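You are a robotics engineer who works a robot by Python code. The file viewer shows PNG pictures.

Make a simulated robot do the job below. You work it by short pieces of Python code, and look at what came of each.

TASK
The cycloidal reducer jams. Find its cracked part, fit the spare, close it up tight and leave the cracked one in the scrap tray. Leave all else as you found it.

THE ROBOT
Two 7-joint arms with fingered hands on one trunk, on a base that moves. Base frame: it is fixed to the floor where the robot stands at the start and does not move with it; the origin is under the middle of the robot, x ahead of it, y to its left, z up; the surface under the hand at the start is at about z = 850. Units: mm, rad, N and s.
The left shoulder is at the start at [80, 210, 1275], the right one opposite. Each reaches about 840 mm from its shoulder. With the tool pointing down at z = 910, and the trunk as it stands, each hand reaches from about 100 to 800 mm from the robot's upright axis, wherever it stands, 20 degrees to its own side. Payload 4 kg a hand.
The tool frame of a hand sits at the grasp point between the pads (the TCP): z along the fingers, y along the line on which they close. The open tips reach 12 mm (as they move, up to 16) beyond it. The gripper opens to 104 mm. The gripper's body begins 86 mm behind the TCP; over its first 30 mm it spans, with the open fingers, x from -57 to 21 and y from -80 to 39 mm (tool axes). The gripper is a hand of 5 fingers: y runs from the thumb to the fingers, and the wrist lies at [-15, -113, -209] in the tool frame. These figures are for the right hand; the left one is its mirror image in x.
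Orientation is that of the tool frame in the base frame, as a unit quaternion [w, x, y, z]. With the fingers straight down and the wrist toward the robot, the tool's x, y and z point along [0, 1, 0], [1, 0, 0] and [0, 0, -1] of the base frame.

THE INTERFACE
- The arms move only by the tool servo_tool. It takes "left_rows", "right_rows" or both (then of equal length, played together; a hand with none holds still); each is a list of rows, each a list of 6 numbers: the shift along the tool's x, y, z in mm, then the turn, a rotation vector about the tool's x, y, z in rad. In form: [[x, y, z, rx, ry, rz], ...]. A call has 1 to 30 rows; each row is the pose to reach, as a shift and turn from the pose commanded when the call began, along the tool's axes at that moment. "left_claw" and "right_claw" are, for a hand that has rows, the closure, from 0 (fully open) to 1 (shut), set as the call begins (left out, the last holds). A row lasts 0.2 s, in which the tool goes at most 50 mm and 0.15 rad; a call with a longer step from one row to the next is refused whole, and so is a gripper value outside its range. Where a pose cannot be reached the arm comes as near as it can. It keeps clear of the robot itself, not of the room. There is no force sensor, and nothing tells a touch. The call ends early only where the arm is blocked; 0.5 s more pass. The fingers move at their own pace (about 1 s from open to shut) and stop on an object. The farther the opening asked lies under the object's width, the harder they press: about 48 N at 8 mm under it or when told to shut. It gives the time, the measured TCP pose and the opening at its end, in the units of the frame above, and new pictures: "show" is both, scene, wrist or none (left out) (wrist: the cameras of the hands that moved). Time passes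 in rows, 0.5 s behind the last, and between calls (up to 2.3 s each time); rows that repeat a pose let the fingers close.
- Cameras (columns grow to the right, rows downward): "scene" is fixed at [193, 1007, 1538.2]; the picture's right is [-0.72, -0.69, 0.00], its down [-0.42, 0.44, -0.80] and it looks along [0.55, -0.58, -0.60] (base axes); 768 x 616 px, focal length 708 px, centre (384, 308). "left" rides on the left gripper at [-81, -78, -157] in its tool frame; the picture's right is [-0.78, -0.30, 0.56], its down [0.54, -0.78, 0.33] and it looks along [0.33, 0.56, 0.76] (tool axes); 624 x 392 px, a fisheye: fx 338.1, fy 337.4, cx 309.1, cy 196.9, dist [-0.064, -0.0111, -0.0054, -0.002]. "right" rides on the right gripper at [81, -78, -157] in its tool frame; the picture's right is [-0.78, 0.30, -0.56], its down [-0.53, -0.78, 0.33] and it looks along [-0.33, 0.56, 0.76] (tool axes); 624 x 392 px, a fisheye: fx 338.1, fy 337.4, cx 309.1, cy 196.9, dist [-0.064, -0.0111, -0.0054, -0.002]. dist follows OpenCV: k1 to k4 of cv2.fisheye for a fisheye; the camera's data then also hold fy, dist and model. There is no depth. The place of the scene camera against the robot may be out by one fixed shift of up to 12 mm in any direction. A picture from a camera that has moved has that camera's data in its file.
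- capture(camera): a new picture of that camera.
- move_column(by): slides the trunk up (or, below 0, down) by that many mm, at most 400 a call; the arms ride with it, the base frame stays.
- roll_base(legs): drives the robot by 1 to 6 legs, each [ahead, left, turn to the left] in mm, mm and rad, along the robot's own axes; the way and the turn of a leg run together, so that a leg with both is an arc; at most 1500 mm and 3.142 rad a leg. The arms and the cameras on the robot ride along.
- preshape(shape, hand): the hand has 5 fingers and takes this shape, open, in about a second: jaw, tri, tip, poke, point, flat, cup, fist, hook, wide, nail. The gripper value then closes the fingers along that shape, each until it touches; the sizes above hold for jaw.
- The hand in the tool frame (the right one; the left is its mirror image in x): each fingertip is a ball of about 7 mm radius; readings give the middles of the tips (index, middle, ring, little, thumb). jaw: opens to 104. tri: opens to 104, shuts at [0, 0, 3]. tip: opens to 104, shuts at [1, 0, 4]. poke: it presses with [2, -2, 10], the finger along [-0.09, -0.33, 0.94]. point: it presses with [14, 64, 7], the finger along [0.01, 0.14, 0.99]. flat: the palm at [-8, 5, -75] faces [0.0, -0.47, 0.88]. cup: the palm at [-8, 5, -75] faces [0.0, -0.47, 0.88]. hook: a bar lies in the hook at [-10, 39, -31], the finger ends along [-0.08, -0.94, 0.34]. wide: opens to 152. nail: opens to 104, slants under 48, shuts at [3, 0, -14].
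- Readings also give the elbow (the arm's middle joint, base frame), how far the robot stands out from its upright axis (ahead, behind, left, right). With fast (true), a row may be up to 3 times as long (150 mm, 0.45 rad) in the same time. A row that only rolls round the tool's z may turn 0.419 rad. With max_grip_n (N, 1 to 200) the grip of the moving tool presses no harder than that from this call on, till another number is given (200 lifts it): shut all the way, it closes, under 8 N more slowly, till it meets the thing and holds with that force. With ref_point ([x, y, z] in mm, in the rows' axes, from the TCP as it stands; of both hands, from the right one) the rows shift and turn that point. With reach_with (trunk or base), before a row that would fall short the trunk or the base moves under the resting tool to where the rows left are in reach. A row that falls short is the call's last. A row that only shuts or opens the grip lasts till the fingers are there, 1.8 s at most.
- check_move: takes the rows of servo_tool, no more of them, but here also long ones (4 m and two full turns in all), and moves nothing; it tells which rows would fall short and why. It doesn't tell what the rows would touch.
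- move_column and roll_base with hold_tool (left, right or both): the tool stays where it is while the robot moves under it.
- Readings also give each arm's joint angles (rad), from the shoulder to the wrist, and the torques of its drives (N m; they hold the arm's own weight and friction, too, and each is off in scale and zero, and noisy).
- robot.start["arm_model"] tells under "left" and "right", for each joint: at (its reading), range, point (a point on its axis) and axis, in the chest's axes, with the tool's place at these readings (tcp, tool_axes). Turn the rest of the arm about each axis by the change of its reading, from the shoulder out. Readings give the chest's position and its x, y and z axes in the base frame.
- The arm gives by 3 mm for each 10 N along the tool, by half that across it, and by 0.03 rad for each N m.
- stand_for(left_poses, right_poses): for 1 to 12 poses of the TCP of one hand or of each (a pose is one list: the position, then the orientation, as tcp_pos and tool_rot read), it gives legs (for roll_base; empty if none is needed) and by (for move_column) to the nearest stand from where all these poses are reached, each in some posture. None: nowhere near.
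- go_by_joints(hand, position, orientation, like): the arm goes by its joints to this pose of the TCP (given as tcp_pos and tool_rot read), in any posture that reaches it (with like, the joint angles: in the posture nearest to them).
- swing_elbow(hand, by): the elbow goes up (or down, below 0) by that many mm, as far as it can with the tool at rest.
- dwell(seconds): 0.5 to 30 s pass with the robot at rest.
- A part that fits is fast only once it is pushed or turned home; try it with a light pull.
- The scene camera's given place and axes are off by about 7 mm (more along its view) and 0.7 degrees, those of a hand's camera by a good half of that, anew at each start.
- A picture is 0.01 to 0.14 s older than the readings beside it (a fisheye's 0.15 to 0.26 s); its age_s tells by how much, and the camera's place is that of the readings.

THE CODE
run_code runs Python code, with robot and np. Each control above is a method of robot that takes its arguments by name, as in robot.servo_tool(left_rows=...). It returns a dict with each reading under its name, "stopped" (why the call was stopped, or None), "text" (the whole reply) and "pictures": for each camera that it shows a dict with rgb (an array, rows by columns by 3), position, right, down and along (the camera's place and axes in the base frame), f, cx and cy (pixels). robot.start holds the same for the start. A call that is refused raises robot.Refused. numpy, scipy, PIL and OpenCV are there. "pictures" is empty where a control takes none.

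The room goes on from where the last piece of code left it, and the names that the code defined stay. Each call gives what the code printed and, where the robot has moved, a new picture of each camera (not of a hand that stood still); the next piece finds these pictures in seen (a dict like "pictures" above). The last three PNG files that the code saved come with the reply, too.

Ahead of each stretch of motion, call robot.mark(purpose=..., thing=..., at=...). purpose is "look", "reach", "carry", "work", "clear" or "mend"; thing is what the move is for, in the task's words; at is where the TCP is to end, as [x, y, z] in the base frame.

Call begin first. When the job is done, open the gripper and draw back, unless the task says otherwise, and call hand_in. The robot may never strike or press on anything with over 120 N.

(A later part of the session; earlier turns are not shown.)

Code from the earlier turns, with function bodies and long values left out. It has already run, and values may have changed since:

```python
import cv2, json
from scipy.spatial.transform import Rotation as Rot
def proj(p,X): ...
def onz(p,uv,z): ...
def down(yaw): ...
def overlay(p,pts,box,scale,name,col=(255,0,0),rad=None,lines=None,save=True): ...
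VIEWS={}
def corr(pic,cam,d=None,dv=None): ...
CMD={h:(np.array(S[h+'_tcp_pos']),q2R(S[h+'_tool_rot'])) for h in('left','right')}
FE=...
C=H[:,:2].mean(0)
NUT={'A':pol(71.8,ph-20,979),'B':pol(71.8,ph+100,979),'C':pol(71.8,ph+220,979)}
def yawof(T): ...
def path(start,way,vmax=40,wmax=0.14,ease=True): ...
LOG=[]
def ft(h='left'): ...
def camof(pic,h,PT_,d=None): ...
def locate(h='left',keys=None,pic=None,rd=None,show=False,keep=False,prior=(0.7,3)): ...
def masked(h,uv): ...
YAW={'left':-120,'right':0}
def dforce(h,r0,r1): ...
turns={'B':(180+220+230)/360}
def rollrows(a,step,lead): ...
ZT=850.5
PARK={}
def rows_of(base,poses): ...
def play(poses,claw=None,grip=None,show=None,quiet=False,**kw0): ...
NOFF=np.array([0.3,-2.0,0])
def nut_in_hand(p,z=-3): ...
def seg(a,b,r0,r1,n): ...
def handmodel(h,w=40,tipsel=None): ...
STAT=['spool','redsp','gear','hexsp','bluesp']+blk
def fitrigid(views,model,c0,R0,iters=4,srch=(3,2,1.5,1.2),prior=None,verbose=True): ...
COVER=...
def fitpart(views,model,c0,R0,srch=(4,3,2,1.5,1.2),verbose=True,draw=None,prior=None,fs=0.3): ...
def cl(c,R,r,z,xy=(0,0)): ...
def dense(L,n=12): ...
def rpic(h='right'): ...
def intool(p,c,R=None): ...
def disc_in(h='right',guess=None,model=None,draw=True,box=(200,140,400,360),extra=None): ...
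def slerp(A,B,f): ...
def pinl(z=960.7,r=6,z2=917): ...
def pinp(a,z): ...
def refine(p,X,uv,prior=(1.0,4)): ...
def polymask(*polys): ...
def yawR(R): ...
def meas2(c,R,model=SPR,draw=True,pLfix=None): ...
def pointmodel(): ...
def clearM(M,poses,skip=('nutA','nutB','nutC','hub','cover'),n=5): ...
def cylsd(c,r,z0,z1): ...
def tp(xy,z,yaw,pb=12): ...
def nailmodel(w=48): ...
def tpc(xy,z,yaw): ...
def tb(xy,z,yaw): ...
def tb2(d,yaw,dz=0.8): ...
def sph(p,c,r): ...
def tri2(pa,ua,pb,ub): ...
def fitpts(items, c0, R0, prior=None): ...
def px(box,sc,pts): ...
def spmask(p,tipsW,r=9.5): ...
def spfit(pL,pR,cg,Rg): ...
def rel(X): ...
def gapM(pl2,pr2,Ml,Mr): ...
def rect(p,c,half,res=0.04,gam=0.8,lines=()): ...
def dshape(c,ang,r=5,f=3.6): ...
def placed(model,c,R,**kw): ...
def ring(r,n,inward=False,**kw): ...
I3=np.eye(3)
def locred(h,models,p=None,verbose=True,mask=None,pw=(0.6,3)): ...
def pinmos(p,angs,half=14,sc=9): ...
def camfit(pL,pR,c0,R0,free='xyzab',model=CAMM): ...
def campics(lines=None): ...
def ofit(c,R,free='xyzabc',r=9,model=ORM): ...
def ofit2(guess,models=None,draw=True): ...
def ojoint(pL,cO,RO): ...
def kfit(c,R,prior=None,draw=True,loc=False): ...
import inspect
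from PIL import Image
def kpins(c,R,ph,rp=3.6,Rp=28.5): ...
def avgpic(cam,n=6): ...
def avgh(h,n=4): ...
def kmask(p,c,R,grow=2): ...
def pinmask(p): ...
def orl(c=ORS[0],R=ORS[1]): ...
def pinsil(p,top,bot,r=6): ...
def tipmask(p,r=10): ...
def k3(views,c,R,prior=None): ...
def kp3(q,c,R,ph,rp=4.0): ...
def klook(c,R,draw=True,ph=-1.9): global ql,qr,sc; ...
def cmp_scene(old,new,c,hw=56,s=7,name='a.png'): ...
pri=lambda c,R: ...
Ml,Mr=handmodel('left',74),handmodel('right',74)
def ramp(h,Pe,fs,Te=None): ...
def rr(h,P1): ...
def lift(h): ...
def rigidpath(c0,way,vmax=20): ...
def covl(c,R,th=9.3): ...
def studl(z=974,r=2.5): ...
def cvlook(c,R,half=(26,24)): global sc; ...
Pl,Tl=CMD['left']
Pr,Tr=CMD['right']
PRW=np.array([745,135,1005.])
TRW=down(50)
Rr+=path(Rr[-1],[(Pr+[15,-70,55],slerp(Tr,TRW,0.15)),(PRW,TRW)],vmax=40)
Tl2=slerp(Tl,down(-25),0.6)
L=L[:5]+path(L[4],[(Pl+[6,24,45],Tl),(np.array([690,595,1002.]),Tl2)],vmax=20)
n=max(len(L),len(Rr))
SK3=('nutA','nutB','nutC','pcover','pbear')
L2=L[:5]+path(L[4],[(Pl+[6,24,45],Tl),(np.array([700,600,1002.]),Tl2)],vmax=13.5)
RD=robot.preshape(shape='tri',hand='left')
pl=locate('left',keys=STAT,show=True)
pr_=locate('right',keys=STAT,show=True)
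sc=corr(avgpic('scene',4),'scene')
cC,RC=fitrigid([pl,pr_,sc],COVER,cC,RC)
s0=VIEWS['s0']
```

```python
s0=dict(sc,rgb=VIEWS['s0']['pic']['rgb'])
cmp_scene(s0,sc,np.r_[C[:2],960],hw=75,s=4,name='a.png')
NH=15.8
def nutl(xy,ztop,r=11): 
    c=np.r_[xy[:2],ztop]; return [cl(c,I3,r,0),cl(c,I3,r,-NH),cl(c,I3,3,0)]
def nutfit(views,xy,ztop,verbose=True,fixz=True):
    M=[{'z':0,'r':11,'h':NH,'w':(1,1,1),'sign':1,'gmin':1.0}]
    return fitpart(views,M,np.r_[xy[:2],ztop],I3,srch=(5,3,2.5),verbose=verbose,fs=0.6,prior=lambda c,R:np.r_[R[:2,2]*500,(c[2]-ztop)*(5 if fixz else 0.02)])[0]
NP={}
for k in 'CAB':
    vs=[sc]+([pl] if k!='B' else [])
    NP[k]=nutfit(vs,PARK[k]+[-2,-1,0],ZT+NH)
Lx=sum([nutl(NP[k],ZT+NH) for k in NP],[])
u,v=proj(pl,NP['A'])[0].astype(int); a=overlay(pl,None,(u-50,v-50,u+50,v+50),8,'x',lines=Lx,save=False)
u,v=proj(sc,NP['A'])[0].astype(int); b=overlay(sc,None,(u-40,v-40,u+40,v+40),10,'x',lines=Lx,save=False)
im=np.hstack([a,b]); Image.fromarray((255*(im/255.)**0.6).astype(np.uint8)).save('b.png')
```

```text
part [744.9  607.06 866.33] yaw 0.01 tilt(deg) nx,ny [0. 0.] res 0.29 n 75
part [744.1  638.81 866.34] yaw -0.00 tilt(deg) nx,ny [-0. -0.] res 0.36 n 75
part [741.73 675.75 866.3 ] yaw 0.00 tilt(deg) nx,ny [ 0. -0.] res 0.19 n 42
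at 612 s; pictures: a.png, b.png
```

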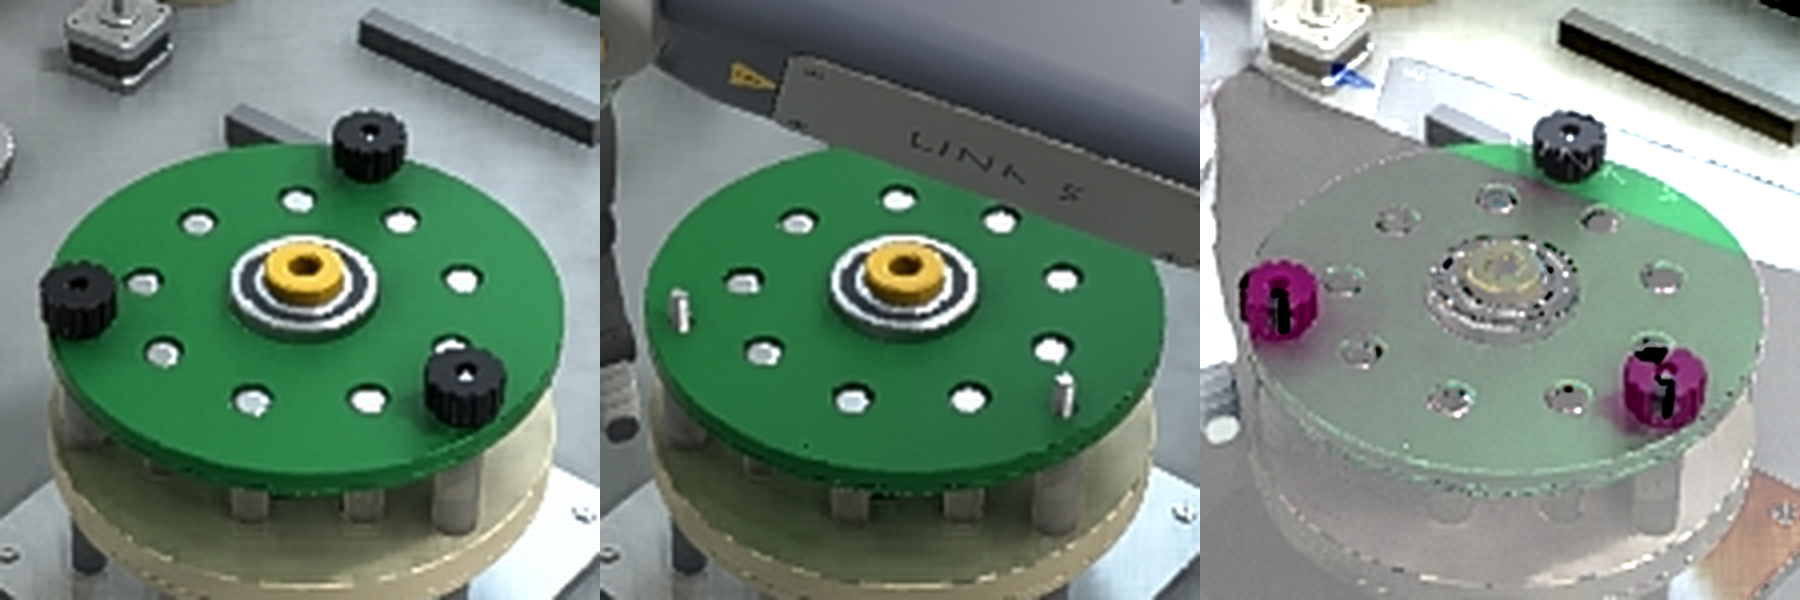

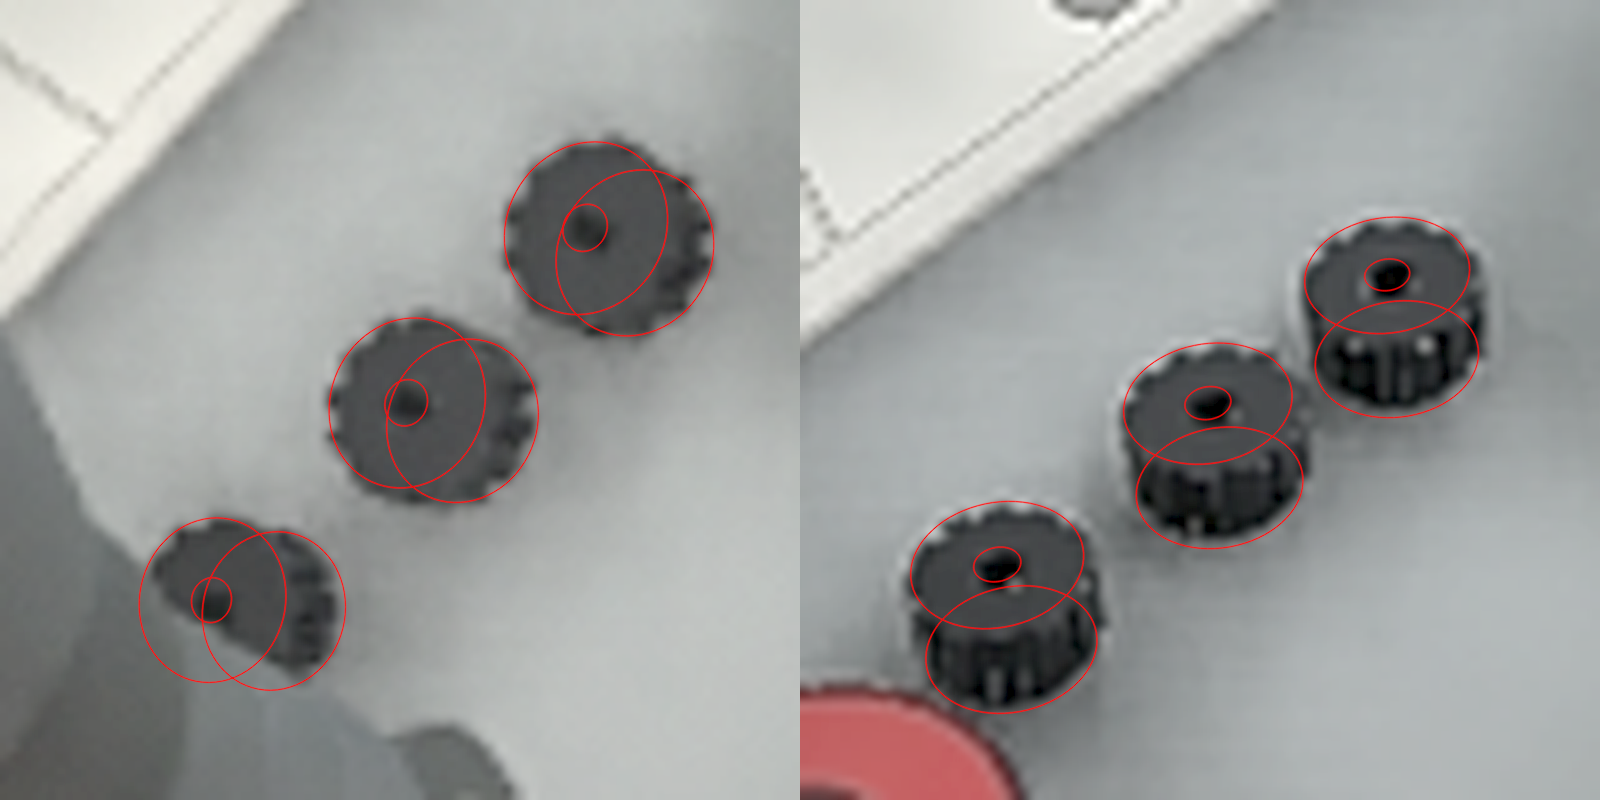

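```python
def tri_model(w=40):
    M=handmodel('left',w); y=w/2+7
    ex=seg((11,28,-86),(10,y+22,-42),12,10,4)+seg((10,y+22,-42),(9,y+12,-16),10,9,3)+seg((9,y+12,-16),(9,y,3.5),8,7,3)+seg((-9,y+12,-16),(-9,y,3.5),8,7,3)
    return np.vstack([M,np.array(ex)])
Mt=tri_model(40)
SK4=('pcover','pbear','table','nutA','nutB','nutC')
T=down(-20); Pn=np.r_[NP['C'][:2],ZT+NH-3]-T@NOFF
ERR=np.array([-0.5,-1.5,2.5])
way=[(np.array([738,606,965.]),T),(Pn-ERR+[0,0,24],T)]
ps=path(CMD['left'],way,vmax=35); ps+=[ps[-1]]
print(len(ps),clearM(Mt,ps+[(Pn,T)],SK4),clearM(tri_model(100),ps[:3],SK4))
r=play({'left':ps},claw=0.63,grip=14); YAW['left']=-20
ft('left')
def nutlook(k):
    global pl,sc
    pl=locate('left',keys=STAT,show=True); sc=corr(avgpic('scene',2),'scene')
    q=dict(pl); P,T=pl['tcp']; q['mask']=lambda u,m=spmask(q,[P+T@np.array(RD['left_fingertips'][i]) for i in(0,1,4)],10): m(u) or masked('left',u)
    c=nutfit([q],NP[k],ZT+NH); print('nut in tool',intool(pl,c).round(2))
    im=overlay(pl,None,(250,200,380,330),6,'x',lines=nutl(c,ZT+NH),save=False); Image.fromarray((255*(im/255.)**0.65).astype(np.uint8)).save('a.png')
    return c
cN=nutlook('C')
```

```text
6 [('sheet', (25.0, [9.0, 39.0, -16.0])), ('plate', (34.9, [0.0, -28.0, 3.0])), ('pins', (42.9, [-81.0, -80.0, -160.0])), ('postB', (43.5, [-81.0, -80.0, -160.0])), ('cream', (50.6, [0.0, -43.0, -68.0]))] [('sheet', (39.7, [9.0, 69.0, -16.0])), ('cream', (55.2, [0.0, -58.0, 3.0])), ('postB', (67.4, [0.0, -58.0, 3.0])), ('block', (73.1, [0.0, -58.0, 3.0])), ('pins', (74.0, [0.0, -58.0, 3.0]))]
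t613.3 left tcp[746.6 605.  886.2] yaw-19.8 err[-0.58 -2.6   1.4 ] rot(mrad)[4. 1. 4.] w38.5 elbow[ 378.  518. 1119.] stopped:None
[[-8.7, 25.5, 4.4], [8.7, 25.5, 4.2], [26.0, -6.9, -56.1], [36.3, -7.9, -61.7], [-0.1, -28.2, 3.5]] q [1.171, 0.545, -0.796, 1.037, 0.929, -1.059, -1.033] tau [0.37, 14.62, 1.39, 6.63, 0.78, 0.41, 0.1]
no features
part [745.39 607.21 866.3 ] yaw -0.00 tilt(deg) nx,ny [ 0. -0.] res 0.26 n 40
nut in tool [ 1.59 -1.84 19.91]
at 613 s; pictures: scene, left, a.png
```

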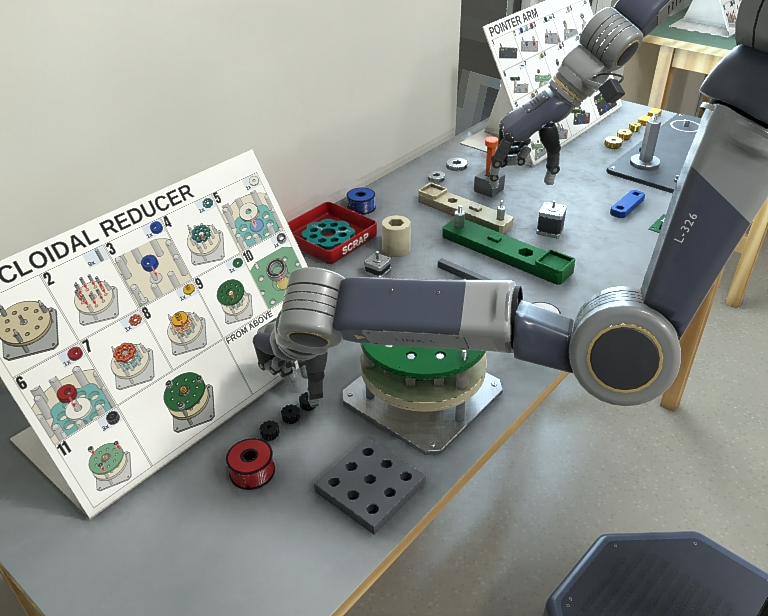

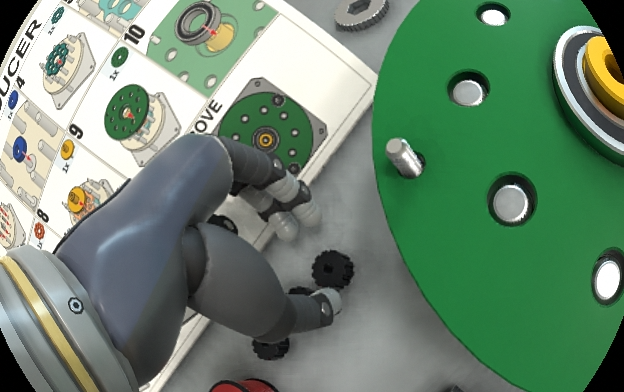

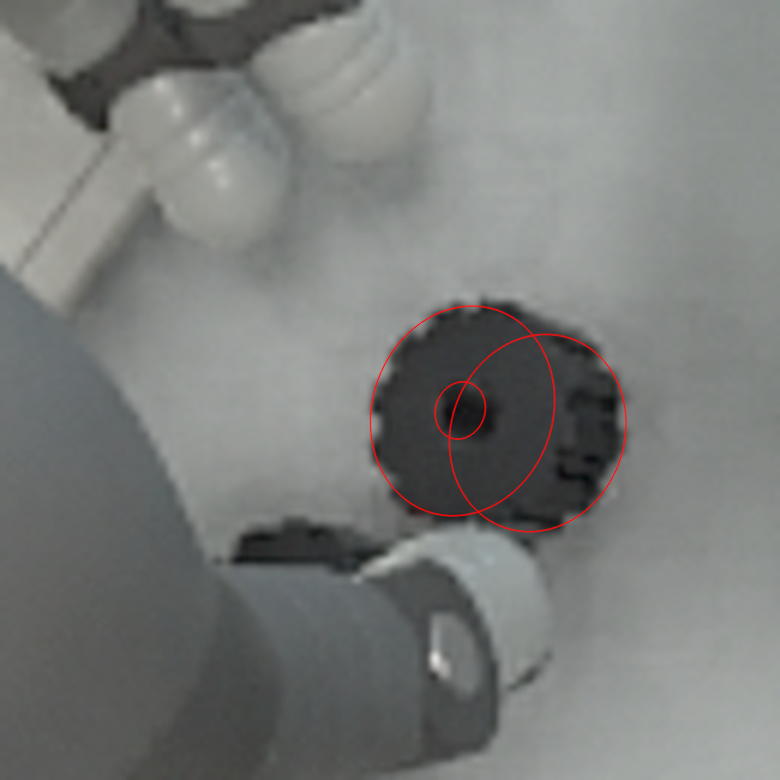

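```python
def picknut(cN,grip=12):
    P,T=CMD['left']; o=intool(pl,cN)-np.r_[NOFF[:2]+[0.6,0],0]
    d=T@np.r_[o[:2],0]*0.7+[0,0,-(o[2]+3)]
    play({'left':[(P+d*f,T) for f in(0.25,0.65,0.92,1)]},quiet=True)
    P=P+d
    r=play({'left':[(P,T),(P-[0,0,0.05],T),(P,T),(P-[0,0,0.05],T)]},claw=1.0,grip=grip); ft('left')
def nutinhand(draw=True,z=-3):
    p=avgh('left',3); h=nut_in_hand(p,z); print('nut hole in tool',h.round(2))
    if draw:
        P,T=p['tcp']; c=P+T@h
        im=overlay(p,None,(250,205,380,335),6,'x',lines=[cl(c,T@np.diag([1,-1,-1]),11.3,0),cl(c,T@np.diag([1,-1,-1]),11.3,-12),cl(c,T@np.diag([1,-1,-1]),3,0)],save=False); im2=overlay(p,None,(250,205,380,335),6,'x',save=False)
        Image.fromarray((255*(np.hstack([im,im2])/255.)**0.55).astype(np.uint8)).save('a.png')
    return p,h
picknut(cN)
p,hN=nutinhand(z=-(ZT+NH-RD['left_tcp_pos'][2]))
```

```text
t616.5 left tcp[746.  607.1 863.6] yaw-19.8 err[-1.45 -0.91  1.76] rot(mrad)[4. 1. 4.] w17.6 elbow[ 382.  518. 1119.] stopped:None
[[-9.6, 15.3, 4.3], [8.6, 14.4, 4.3], [24.9, -7.9, -62.4], [36.1, -7.0, -69.3], [0.4, -17.0, 3.6]] q [1.157, 0.552, -0.817, 0.951, 0.974, -0.993, -1.086] tau [-0.18, 15.69, 1.65, 6.3, 0.88, 0.4, 0.05]
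nut hole in tool [-0.03  0.74 -2.7 ]
at 617 s; pictures: scene, left, a.png
```

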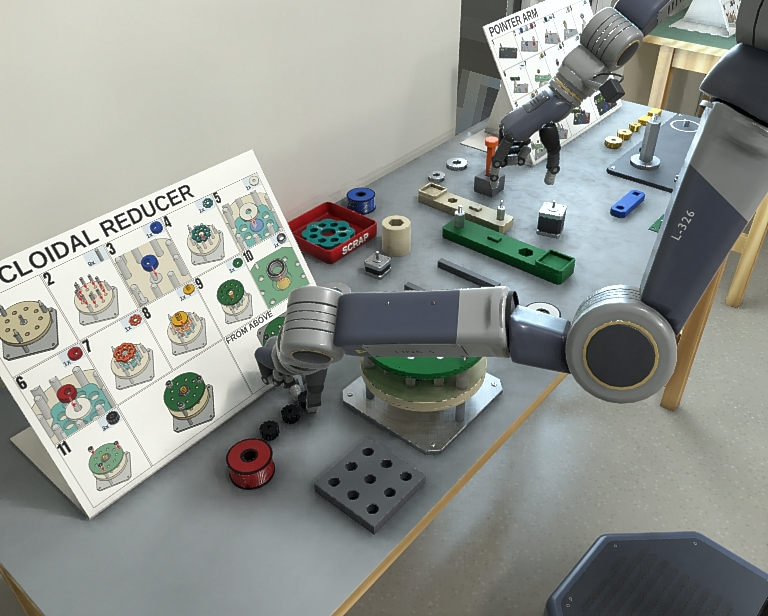

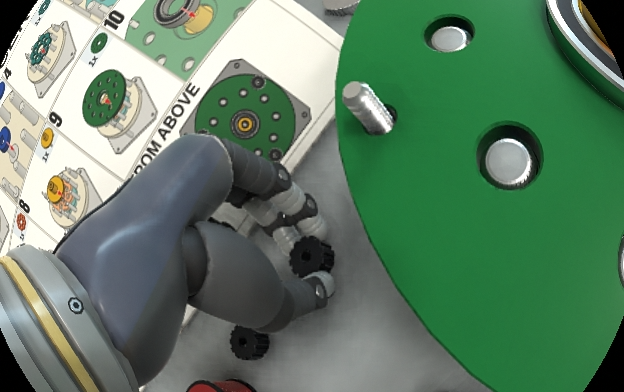

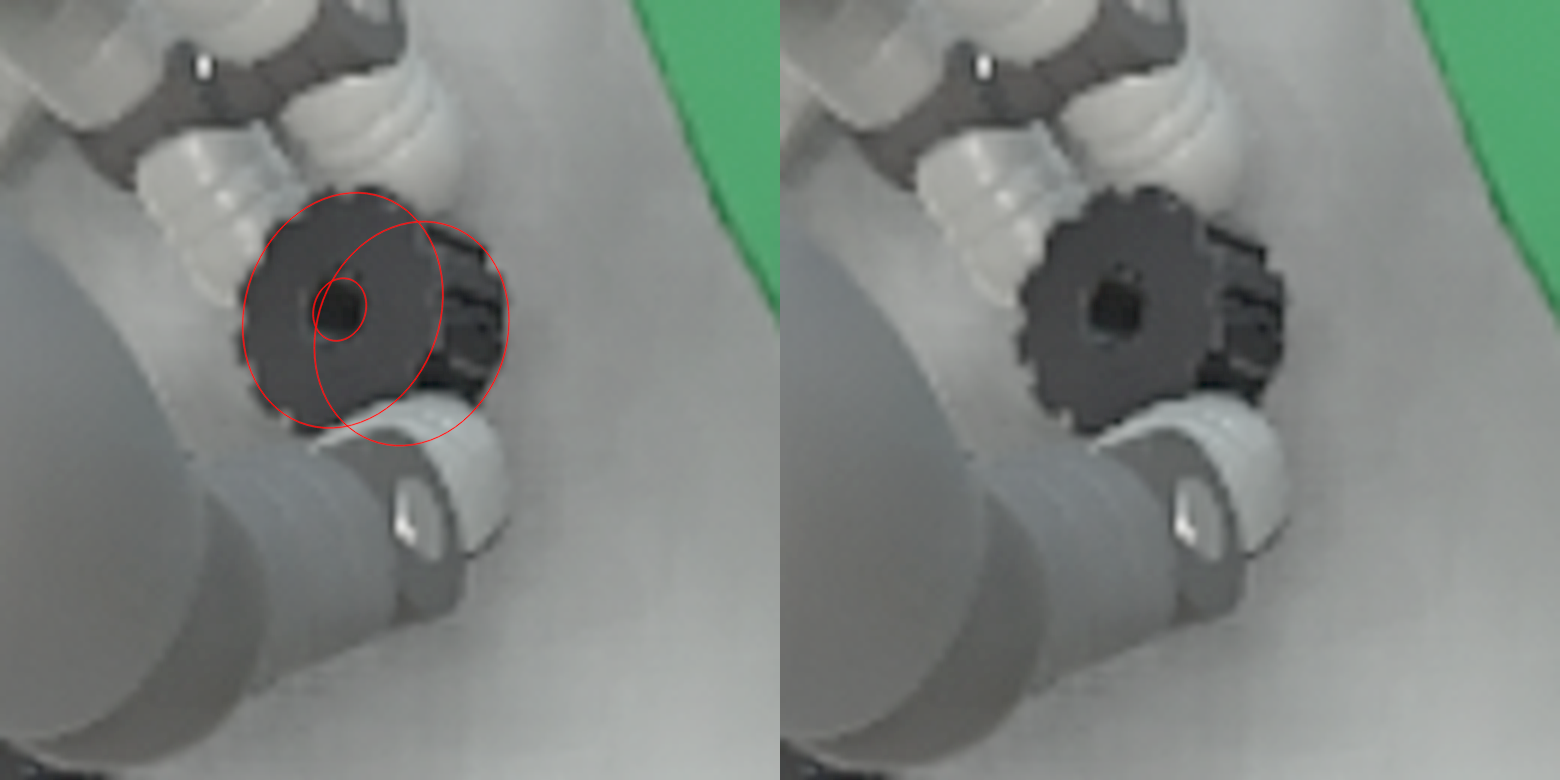

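```python
def carry_nut(k,hN,y0,hov=5.0,err=(-0.5,-1.0,2.0),dry=False):
    P,T0=CMD['left']; T=down(y0); S=NUT[k][:2]
    Pe=np.r_[S,974+hov+NH+hN[2]]-T@np.r_[hN[:2],0]-err
    ya=YAW['left']; dirv=(S-P[:2])/np.linalg.norm(S-P[:2])
    ps=[(P+[0,0,z],T0) for z in(3,10)]
    ps+=path(ps[-1],[(P+[0,0,45],T0),(np.r_[P[:2]+dirv*12,985],down(ya+0.2*(y0-ya))),(np.r_[P[:2]+dirv*50,1008],down(ya+0.45*(y0-ya))),(np.r_[Pe[:2]-dirv*14,1008],down(y0)),(Pe+[0,0,4],T)],vmax=36)
    ps+=[(Pe,T),(Pe,T)]
    print(len(ps),clearM(Mt,ps,SK4+tuple()))
    test=ps[::3]+[ps[-1]]+[(Pe-[0,0,14],down(y)) for y in np.linspace(y0,-140,6)]
    print(robot.check_move(left_rows=rows_of(CMD['left'],test))['text'].split('\n')[0])
    if dry: return
    robot.mark(purpose='carry',thing='nut',at=list(Pe-[0,0,12]))
    r=play({'left':ps}); YAW['left']=y0; ft('left'); return r
carry_nut('C',hN,70,dry=True)
```

```text
18 [('postC', (18.4, [0.0, -28.0, 3.0])), ('pins', (19.2, [-9.0, 27.0, 4.0])), ('sheet', (24.9, [9.0, 39.0, -16.0])), ('postB', (26.9, [-9.0, 27.0, 4.0])), ('hub', (31.4, [0.0, -28.0, 3.0]))]
every row is in reach
at 617 s; pictures: scene
```

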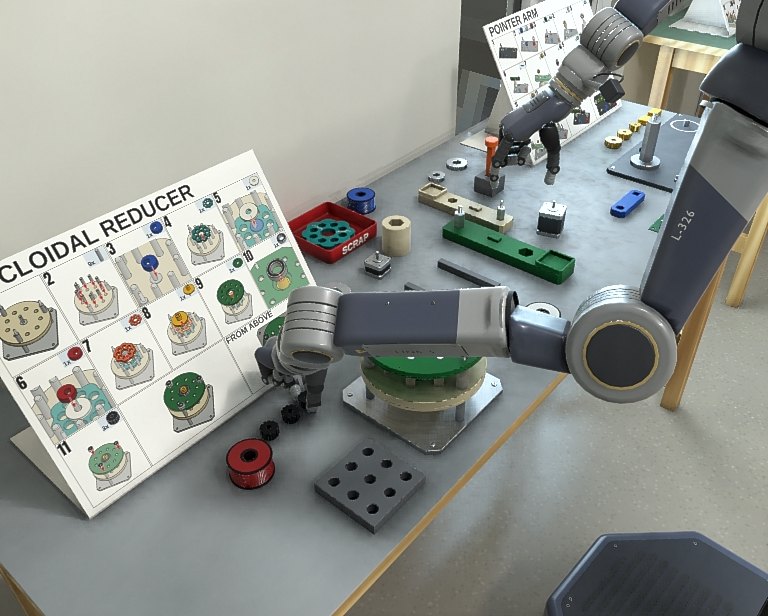

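```python
r=carry_nut('C',hN,70)
CVS=(np.array([648.5,483.9,962.3]),I3)
def loccov(p):
    """camera and tool placed by the seated cover"""
    c,R=fitrigid([p],COVER,CVS[0],I3,verbose=False,prior=lambda c,R:np.r_[(c-CVS[0])*0.15,Rot.from_matrix(R).as_rotvec()*1000/4*0.3])
    inv=lambda X:CVS[0]+R.T@(np.array(X)-c); q=dict(p); q['position']=inv(p['position'])
    for k in('right','down','along'): q[k]=R.T@np.array(p[k])
    q['tcp']=(inv(p['tcp'][0]),R.T@p['tcp'][1]); print('cover fit: tcp',q['tcp'][0].round(2),'shift',(q['tcp'][0]-p['tcp'][0]).round(2),'rot',(Rot.from_matrix(R.T).as_rotvec()*1000).round(1)); return q
def studlook(k,z):
    global sc
    p,h=nutinhand(draw=False,z=z); q=loccov(p); P,T=q['tcp']; c=P+T@h; R=T@np.diag([1,-1,-1])
    print('nut top',c.round(2),'off stud',(c[:2]-NUT[k][:2]).round(2))
    L=[cl(c,R,11.3,0),cl(c,R,11.3,-12),cl(c,R,3,0)]; S=[cl(np.r_[NUT[j][:2],974],I3,2.5,0) for j in NUT]+[cl(np.r_[NUT[j][:2],962.3],I3,3,0) for j in NUT]
    a=overlay(q,None,(255,205,385,335),5,'x',lines=L+S,save=False); a2=overlay(q,None,(255,205,385,335),5,'x',save=False)
    sc=corr(avgpic('scene',3),'scene'); u,v=proj(sc,c-[0,0,10])[0].astype(int)
    b=overlay(sc,None,(u-25,v-25,u+25,v+25),13,'x',lines=L+S,save=False); b2=overlay(sc,None,(u-25,v-25,u+25,v+25),13,'x',save=False)
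    Image.fromarray((255*(np.vstack([np.hstack([a,b]),np.hstack([a2,b2])])/255.)**0.6).astype(np.uint8)).save('a.png')
    overlay(q,None,(0,0,624,392),2,'b.png',lines=S+covl(*CVS))
    return q,h,c
q,hN,cN=studlook('C',-2.7)
```

```text
18 [('postC', (18.4, [0.0, -28.0, 3.0])), ('pins', (19.2, [-9.0, 27.0, 4.0])), ('sheet', (24.9, [9.0, 39.0, -16.0])), ('postB', (26.9, [-9.0, 27.0, 4.0])), ('hub', (31.4, [0.0, -28.0, 3.0]))]
every row is in reach
t620.2 left tcp[576.  490.3 993.3] yaw70.2 err[-0.85 -2.14  3.2 ] rot(mrad)[1. 6. 3.] w17.1 elbow[ 266.  256. 1112.] stopped:None
[[-9.6, 15.3, 4.3], [9.4, 13.9, 3.8], [25.9, -4.1, -64.8], [37.6, -4.9, -70.1], [0.4, -17.0, 3.6]] q [1.162, -0.442, -0.843, 2.124, -0.782, -1.337, 0.764] tau [0.05, -0.23, -0.85, 5.92, -0.58, 0.52, 0.03]
nut hole in tool [ 0.17  0.2  -2.7 ]
cover fit: tcp [575.2  490.42 995.07] shift [-0.8   0.12  1.77] rot [-0.1 -3.8 -0.9]
nut top [575.11 490.66 997.77] off stud [-1.52 -1.46]
at 620 s; pictures: scene, left, a.png, b.png
```

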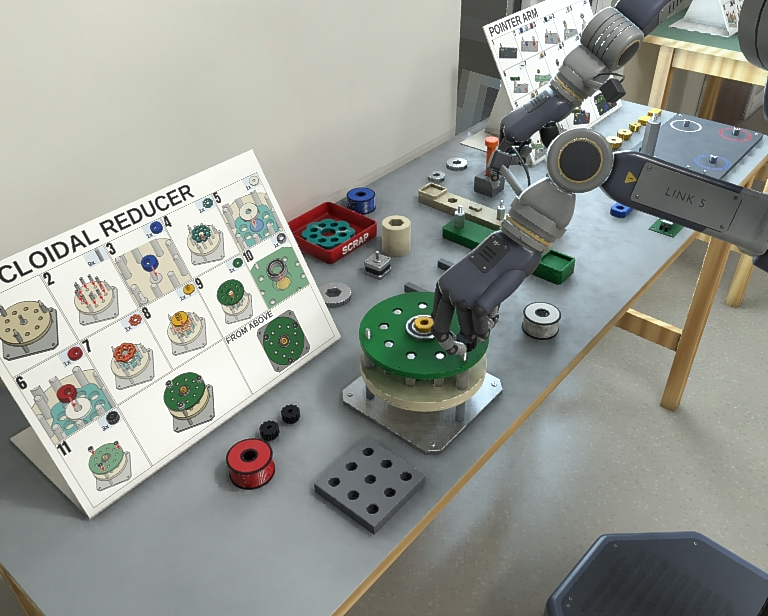

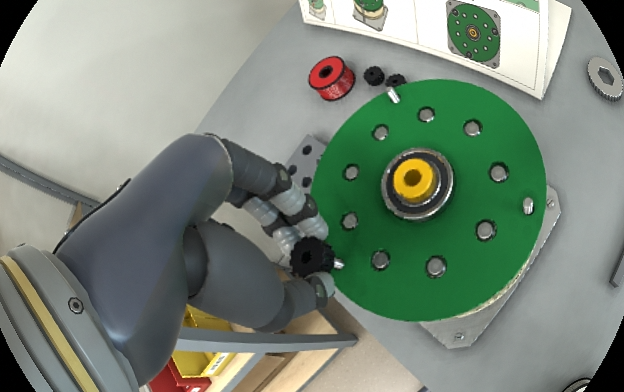

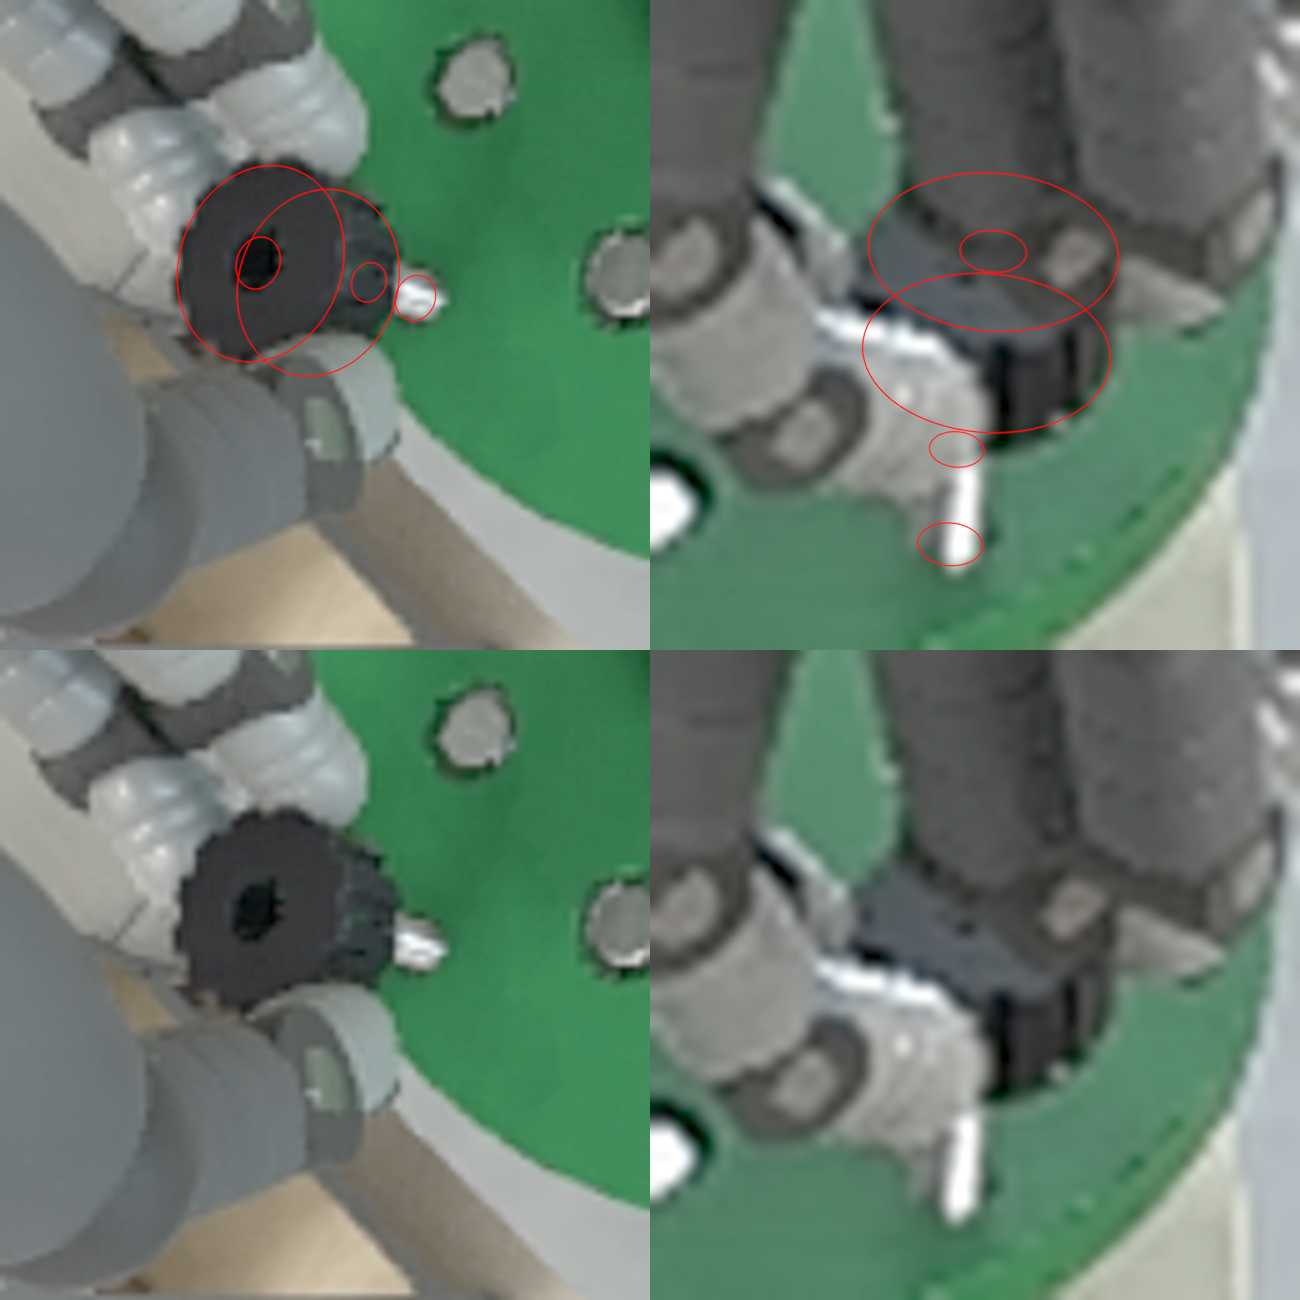

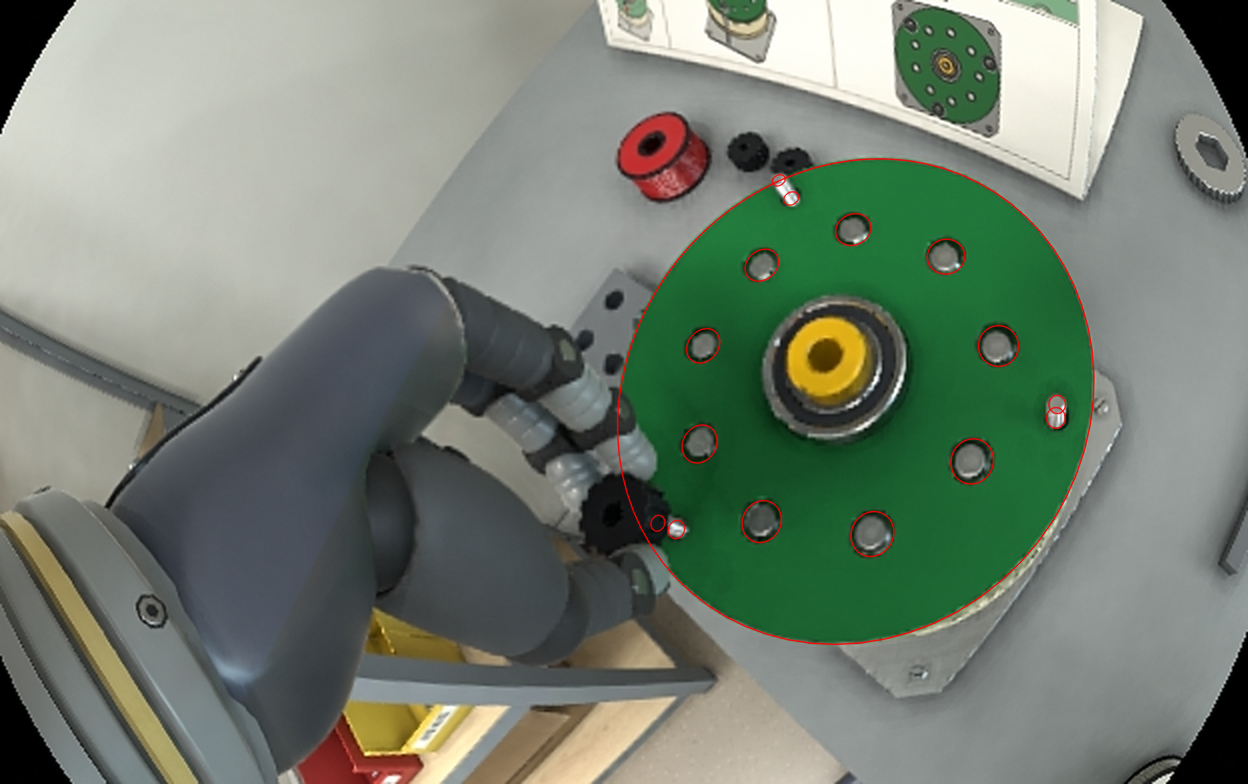

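```python
P,T=CMD['left']; d=np.array([1.0,0.6,-4.5])
r=play({'left':[(P+d*f,T) for f in(0.4,0.85,1,1)]})
r0=dict(RD)
def loccov(p):
    c,R=fitrigid([p],COVER,CVS[0],I3,verbose=False,prior=lambda c,R:np.r_[(c-CVS[0])*[0.15,0.15,6],Rot.from_matrix(R).as_rotvec()*1000/4*0.6])
    inv=lambda X:CVS[0]+R.T@(np.array(X)-c); q=dict(p); q['position']=inv(p['position'])
    for k in('right','down','along'): q[k]=R.T@np.array(p[k])
    q['tcp']=(inv(p['tcp'][0]),R.T@p['tcp'][1]); print('cover fit: tcp',q['tcp'][0].round(2),'shift',(q['tcp'][0]-p['tcp'][0]).round(2),'rot',(Rot.from_matrix(R.T).as_rotvec()*1000).round(1)); return q
q,hN,cN=studlook('C',-2.7)
```

```text
t621.2 left tcp[575.  490.4 989. ] yaw70.1 err[-2.85 -2.64  3.4 ] rot(mrad)[-1.  8.  1.] w17.1 elbow[ 264.  258. 1116.] stopped:None
nut hole in tool [-0.42 -0.12 -2.7 ]
cover fit: tcp [576.93 490.27 988.9 ] shift [ 1.93 -0.13 -0.1 ] rot [ 0.6 -1.6 -1.3]
nut top [577.31 490.01 991.6 ] off stud [ 0.67 -2.11]
at 621 s; pictures: scene, left, a.png, b.png
```

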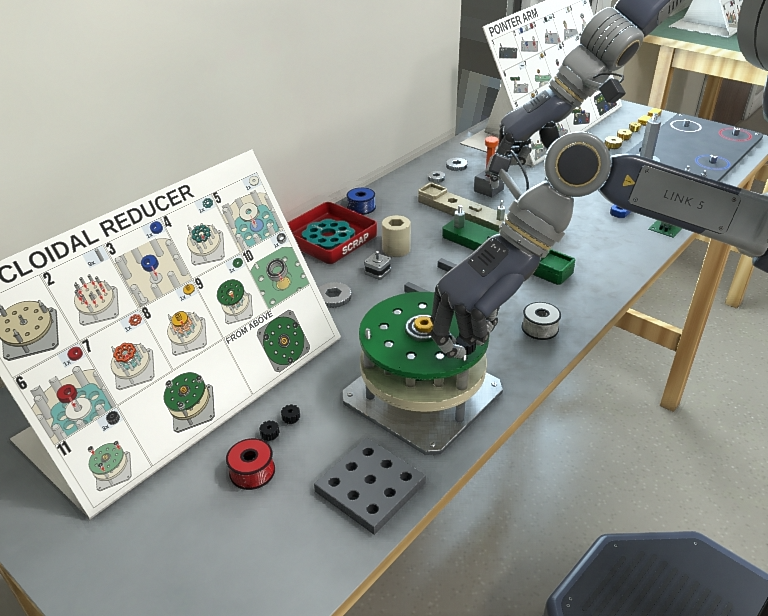

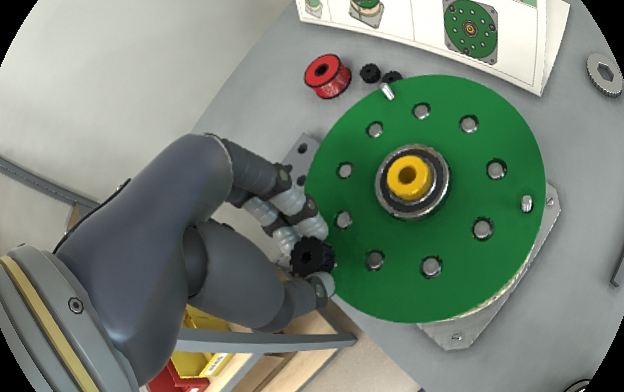

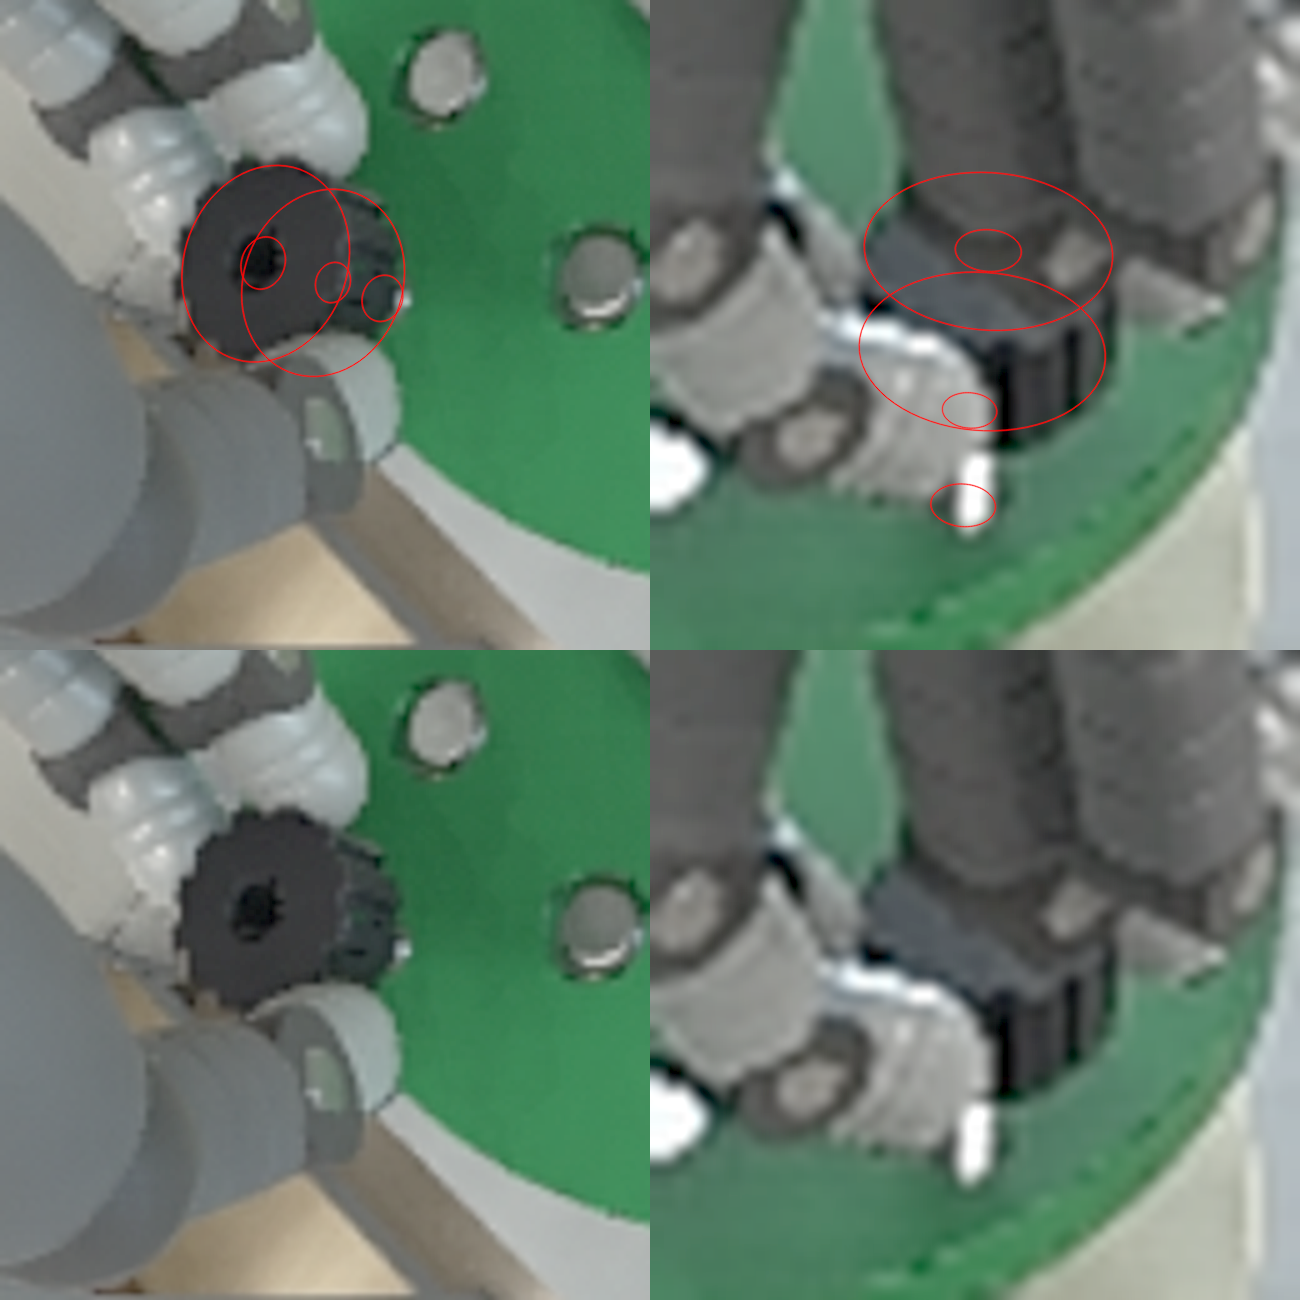

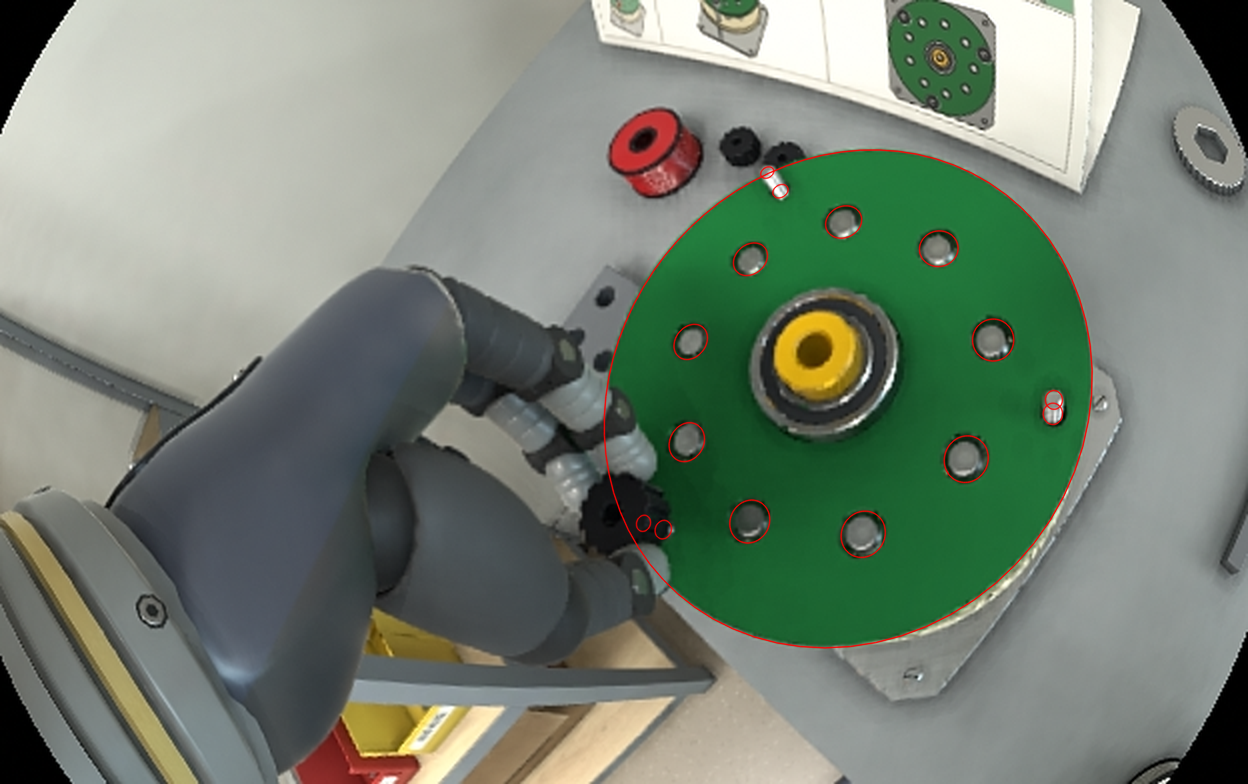

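```python
P,T=CMD['left']
r=play({'left':[(P+np.array(d),T) for d in((0.3,0.7,0),(0.5,1.3,-0.6),(0.5,1.3,-2),(0.5,1.3,-3.5),(0.5,1.3,-5),(0.5,1.3,-5))]})
ft('left'); print('F',dforce('left',r0,RD).round(1))
def nut_in_hand(p,z=-3):
    pt=camof(p,'left',(np.zeros(3),np.eye(3))); im=cv2.GaussianBlur(p['rgb'].astype(np.float32).sum(2),(0,0),1.2)
    sub=im[248:276,294:322]; v,u=np.unravel_index(cv2.GaussianBlur(im,(0,0),1.5)[248:276,294:322].argmin(),sub.shape); u+=294; v+=248
    for it in range(3):
        yy,xx=np.mgrid[0:392,0:624]; m=np.hypot(xx-u,yy-v)<7; ring_=(np.hypot(xx-u,yy-v)>7)&(np.hypot(xx-u,yy-v)<10)
        w=np.clip(np.median(im[ring_])*0.85-im,0,None)*m
        if w.sum()<=0: break
        u,v=(w*xx).sum()/w.sum(),(w*yy).sum()/w.sum()
    return onz(pt,(u+0.5,v+0.5),z)[0]
q,hN,cN=studlook('C',-2.7)
```

```text
t622.5 left tcp[577.1 493.3 985. ] yaw70.1 err[-1.25 -1.04  4.4 ] rot(mrad)[-1.  8.  1.] w17.0 elbow[ 264.  258. 1116.] stopped:None
[[-9.2, 14.2, 4.0], [9.4, 13.9, 3.8], [25.9, -4.1, -64.8], [37.6, -4.9, -70.1], [0.4, -17.0, 3.6]] q [1.161, -0.443, -0.822, 2.098, -0.775, -1.306, 0.773] tau [-0.19, -1.34, -0.84, 6.31, -0.64, 0.56, 0.05]
F [-0.2 -0.2 -0.3]
nut hole in tool [ 0.2   0.23 -2.7 ]
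cover fit: tcp [577.02 492.06 984.47] shift [-0.08 -1.24 -0.53] rot [-1.1 -1.6 -1.6]
nut top [576.93 492.35 987.17] off stud [0.3  0.23]
at 623 s; pictures: scene, left, a.png, b.png
```

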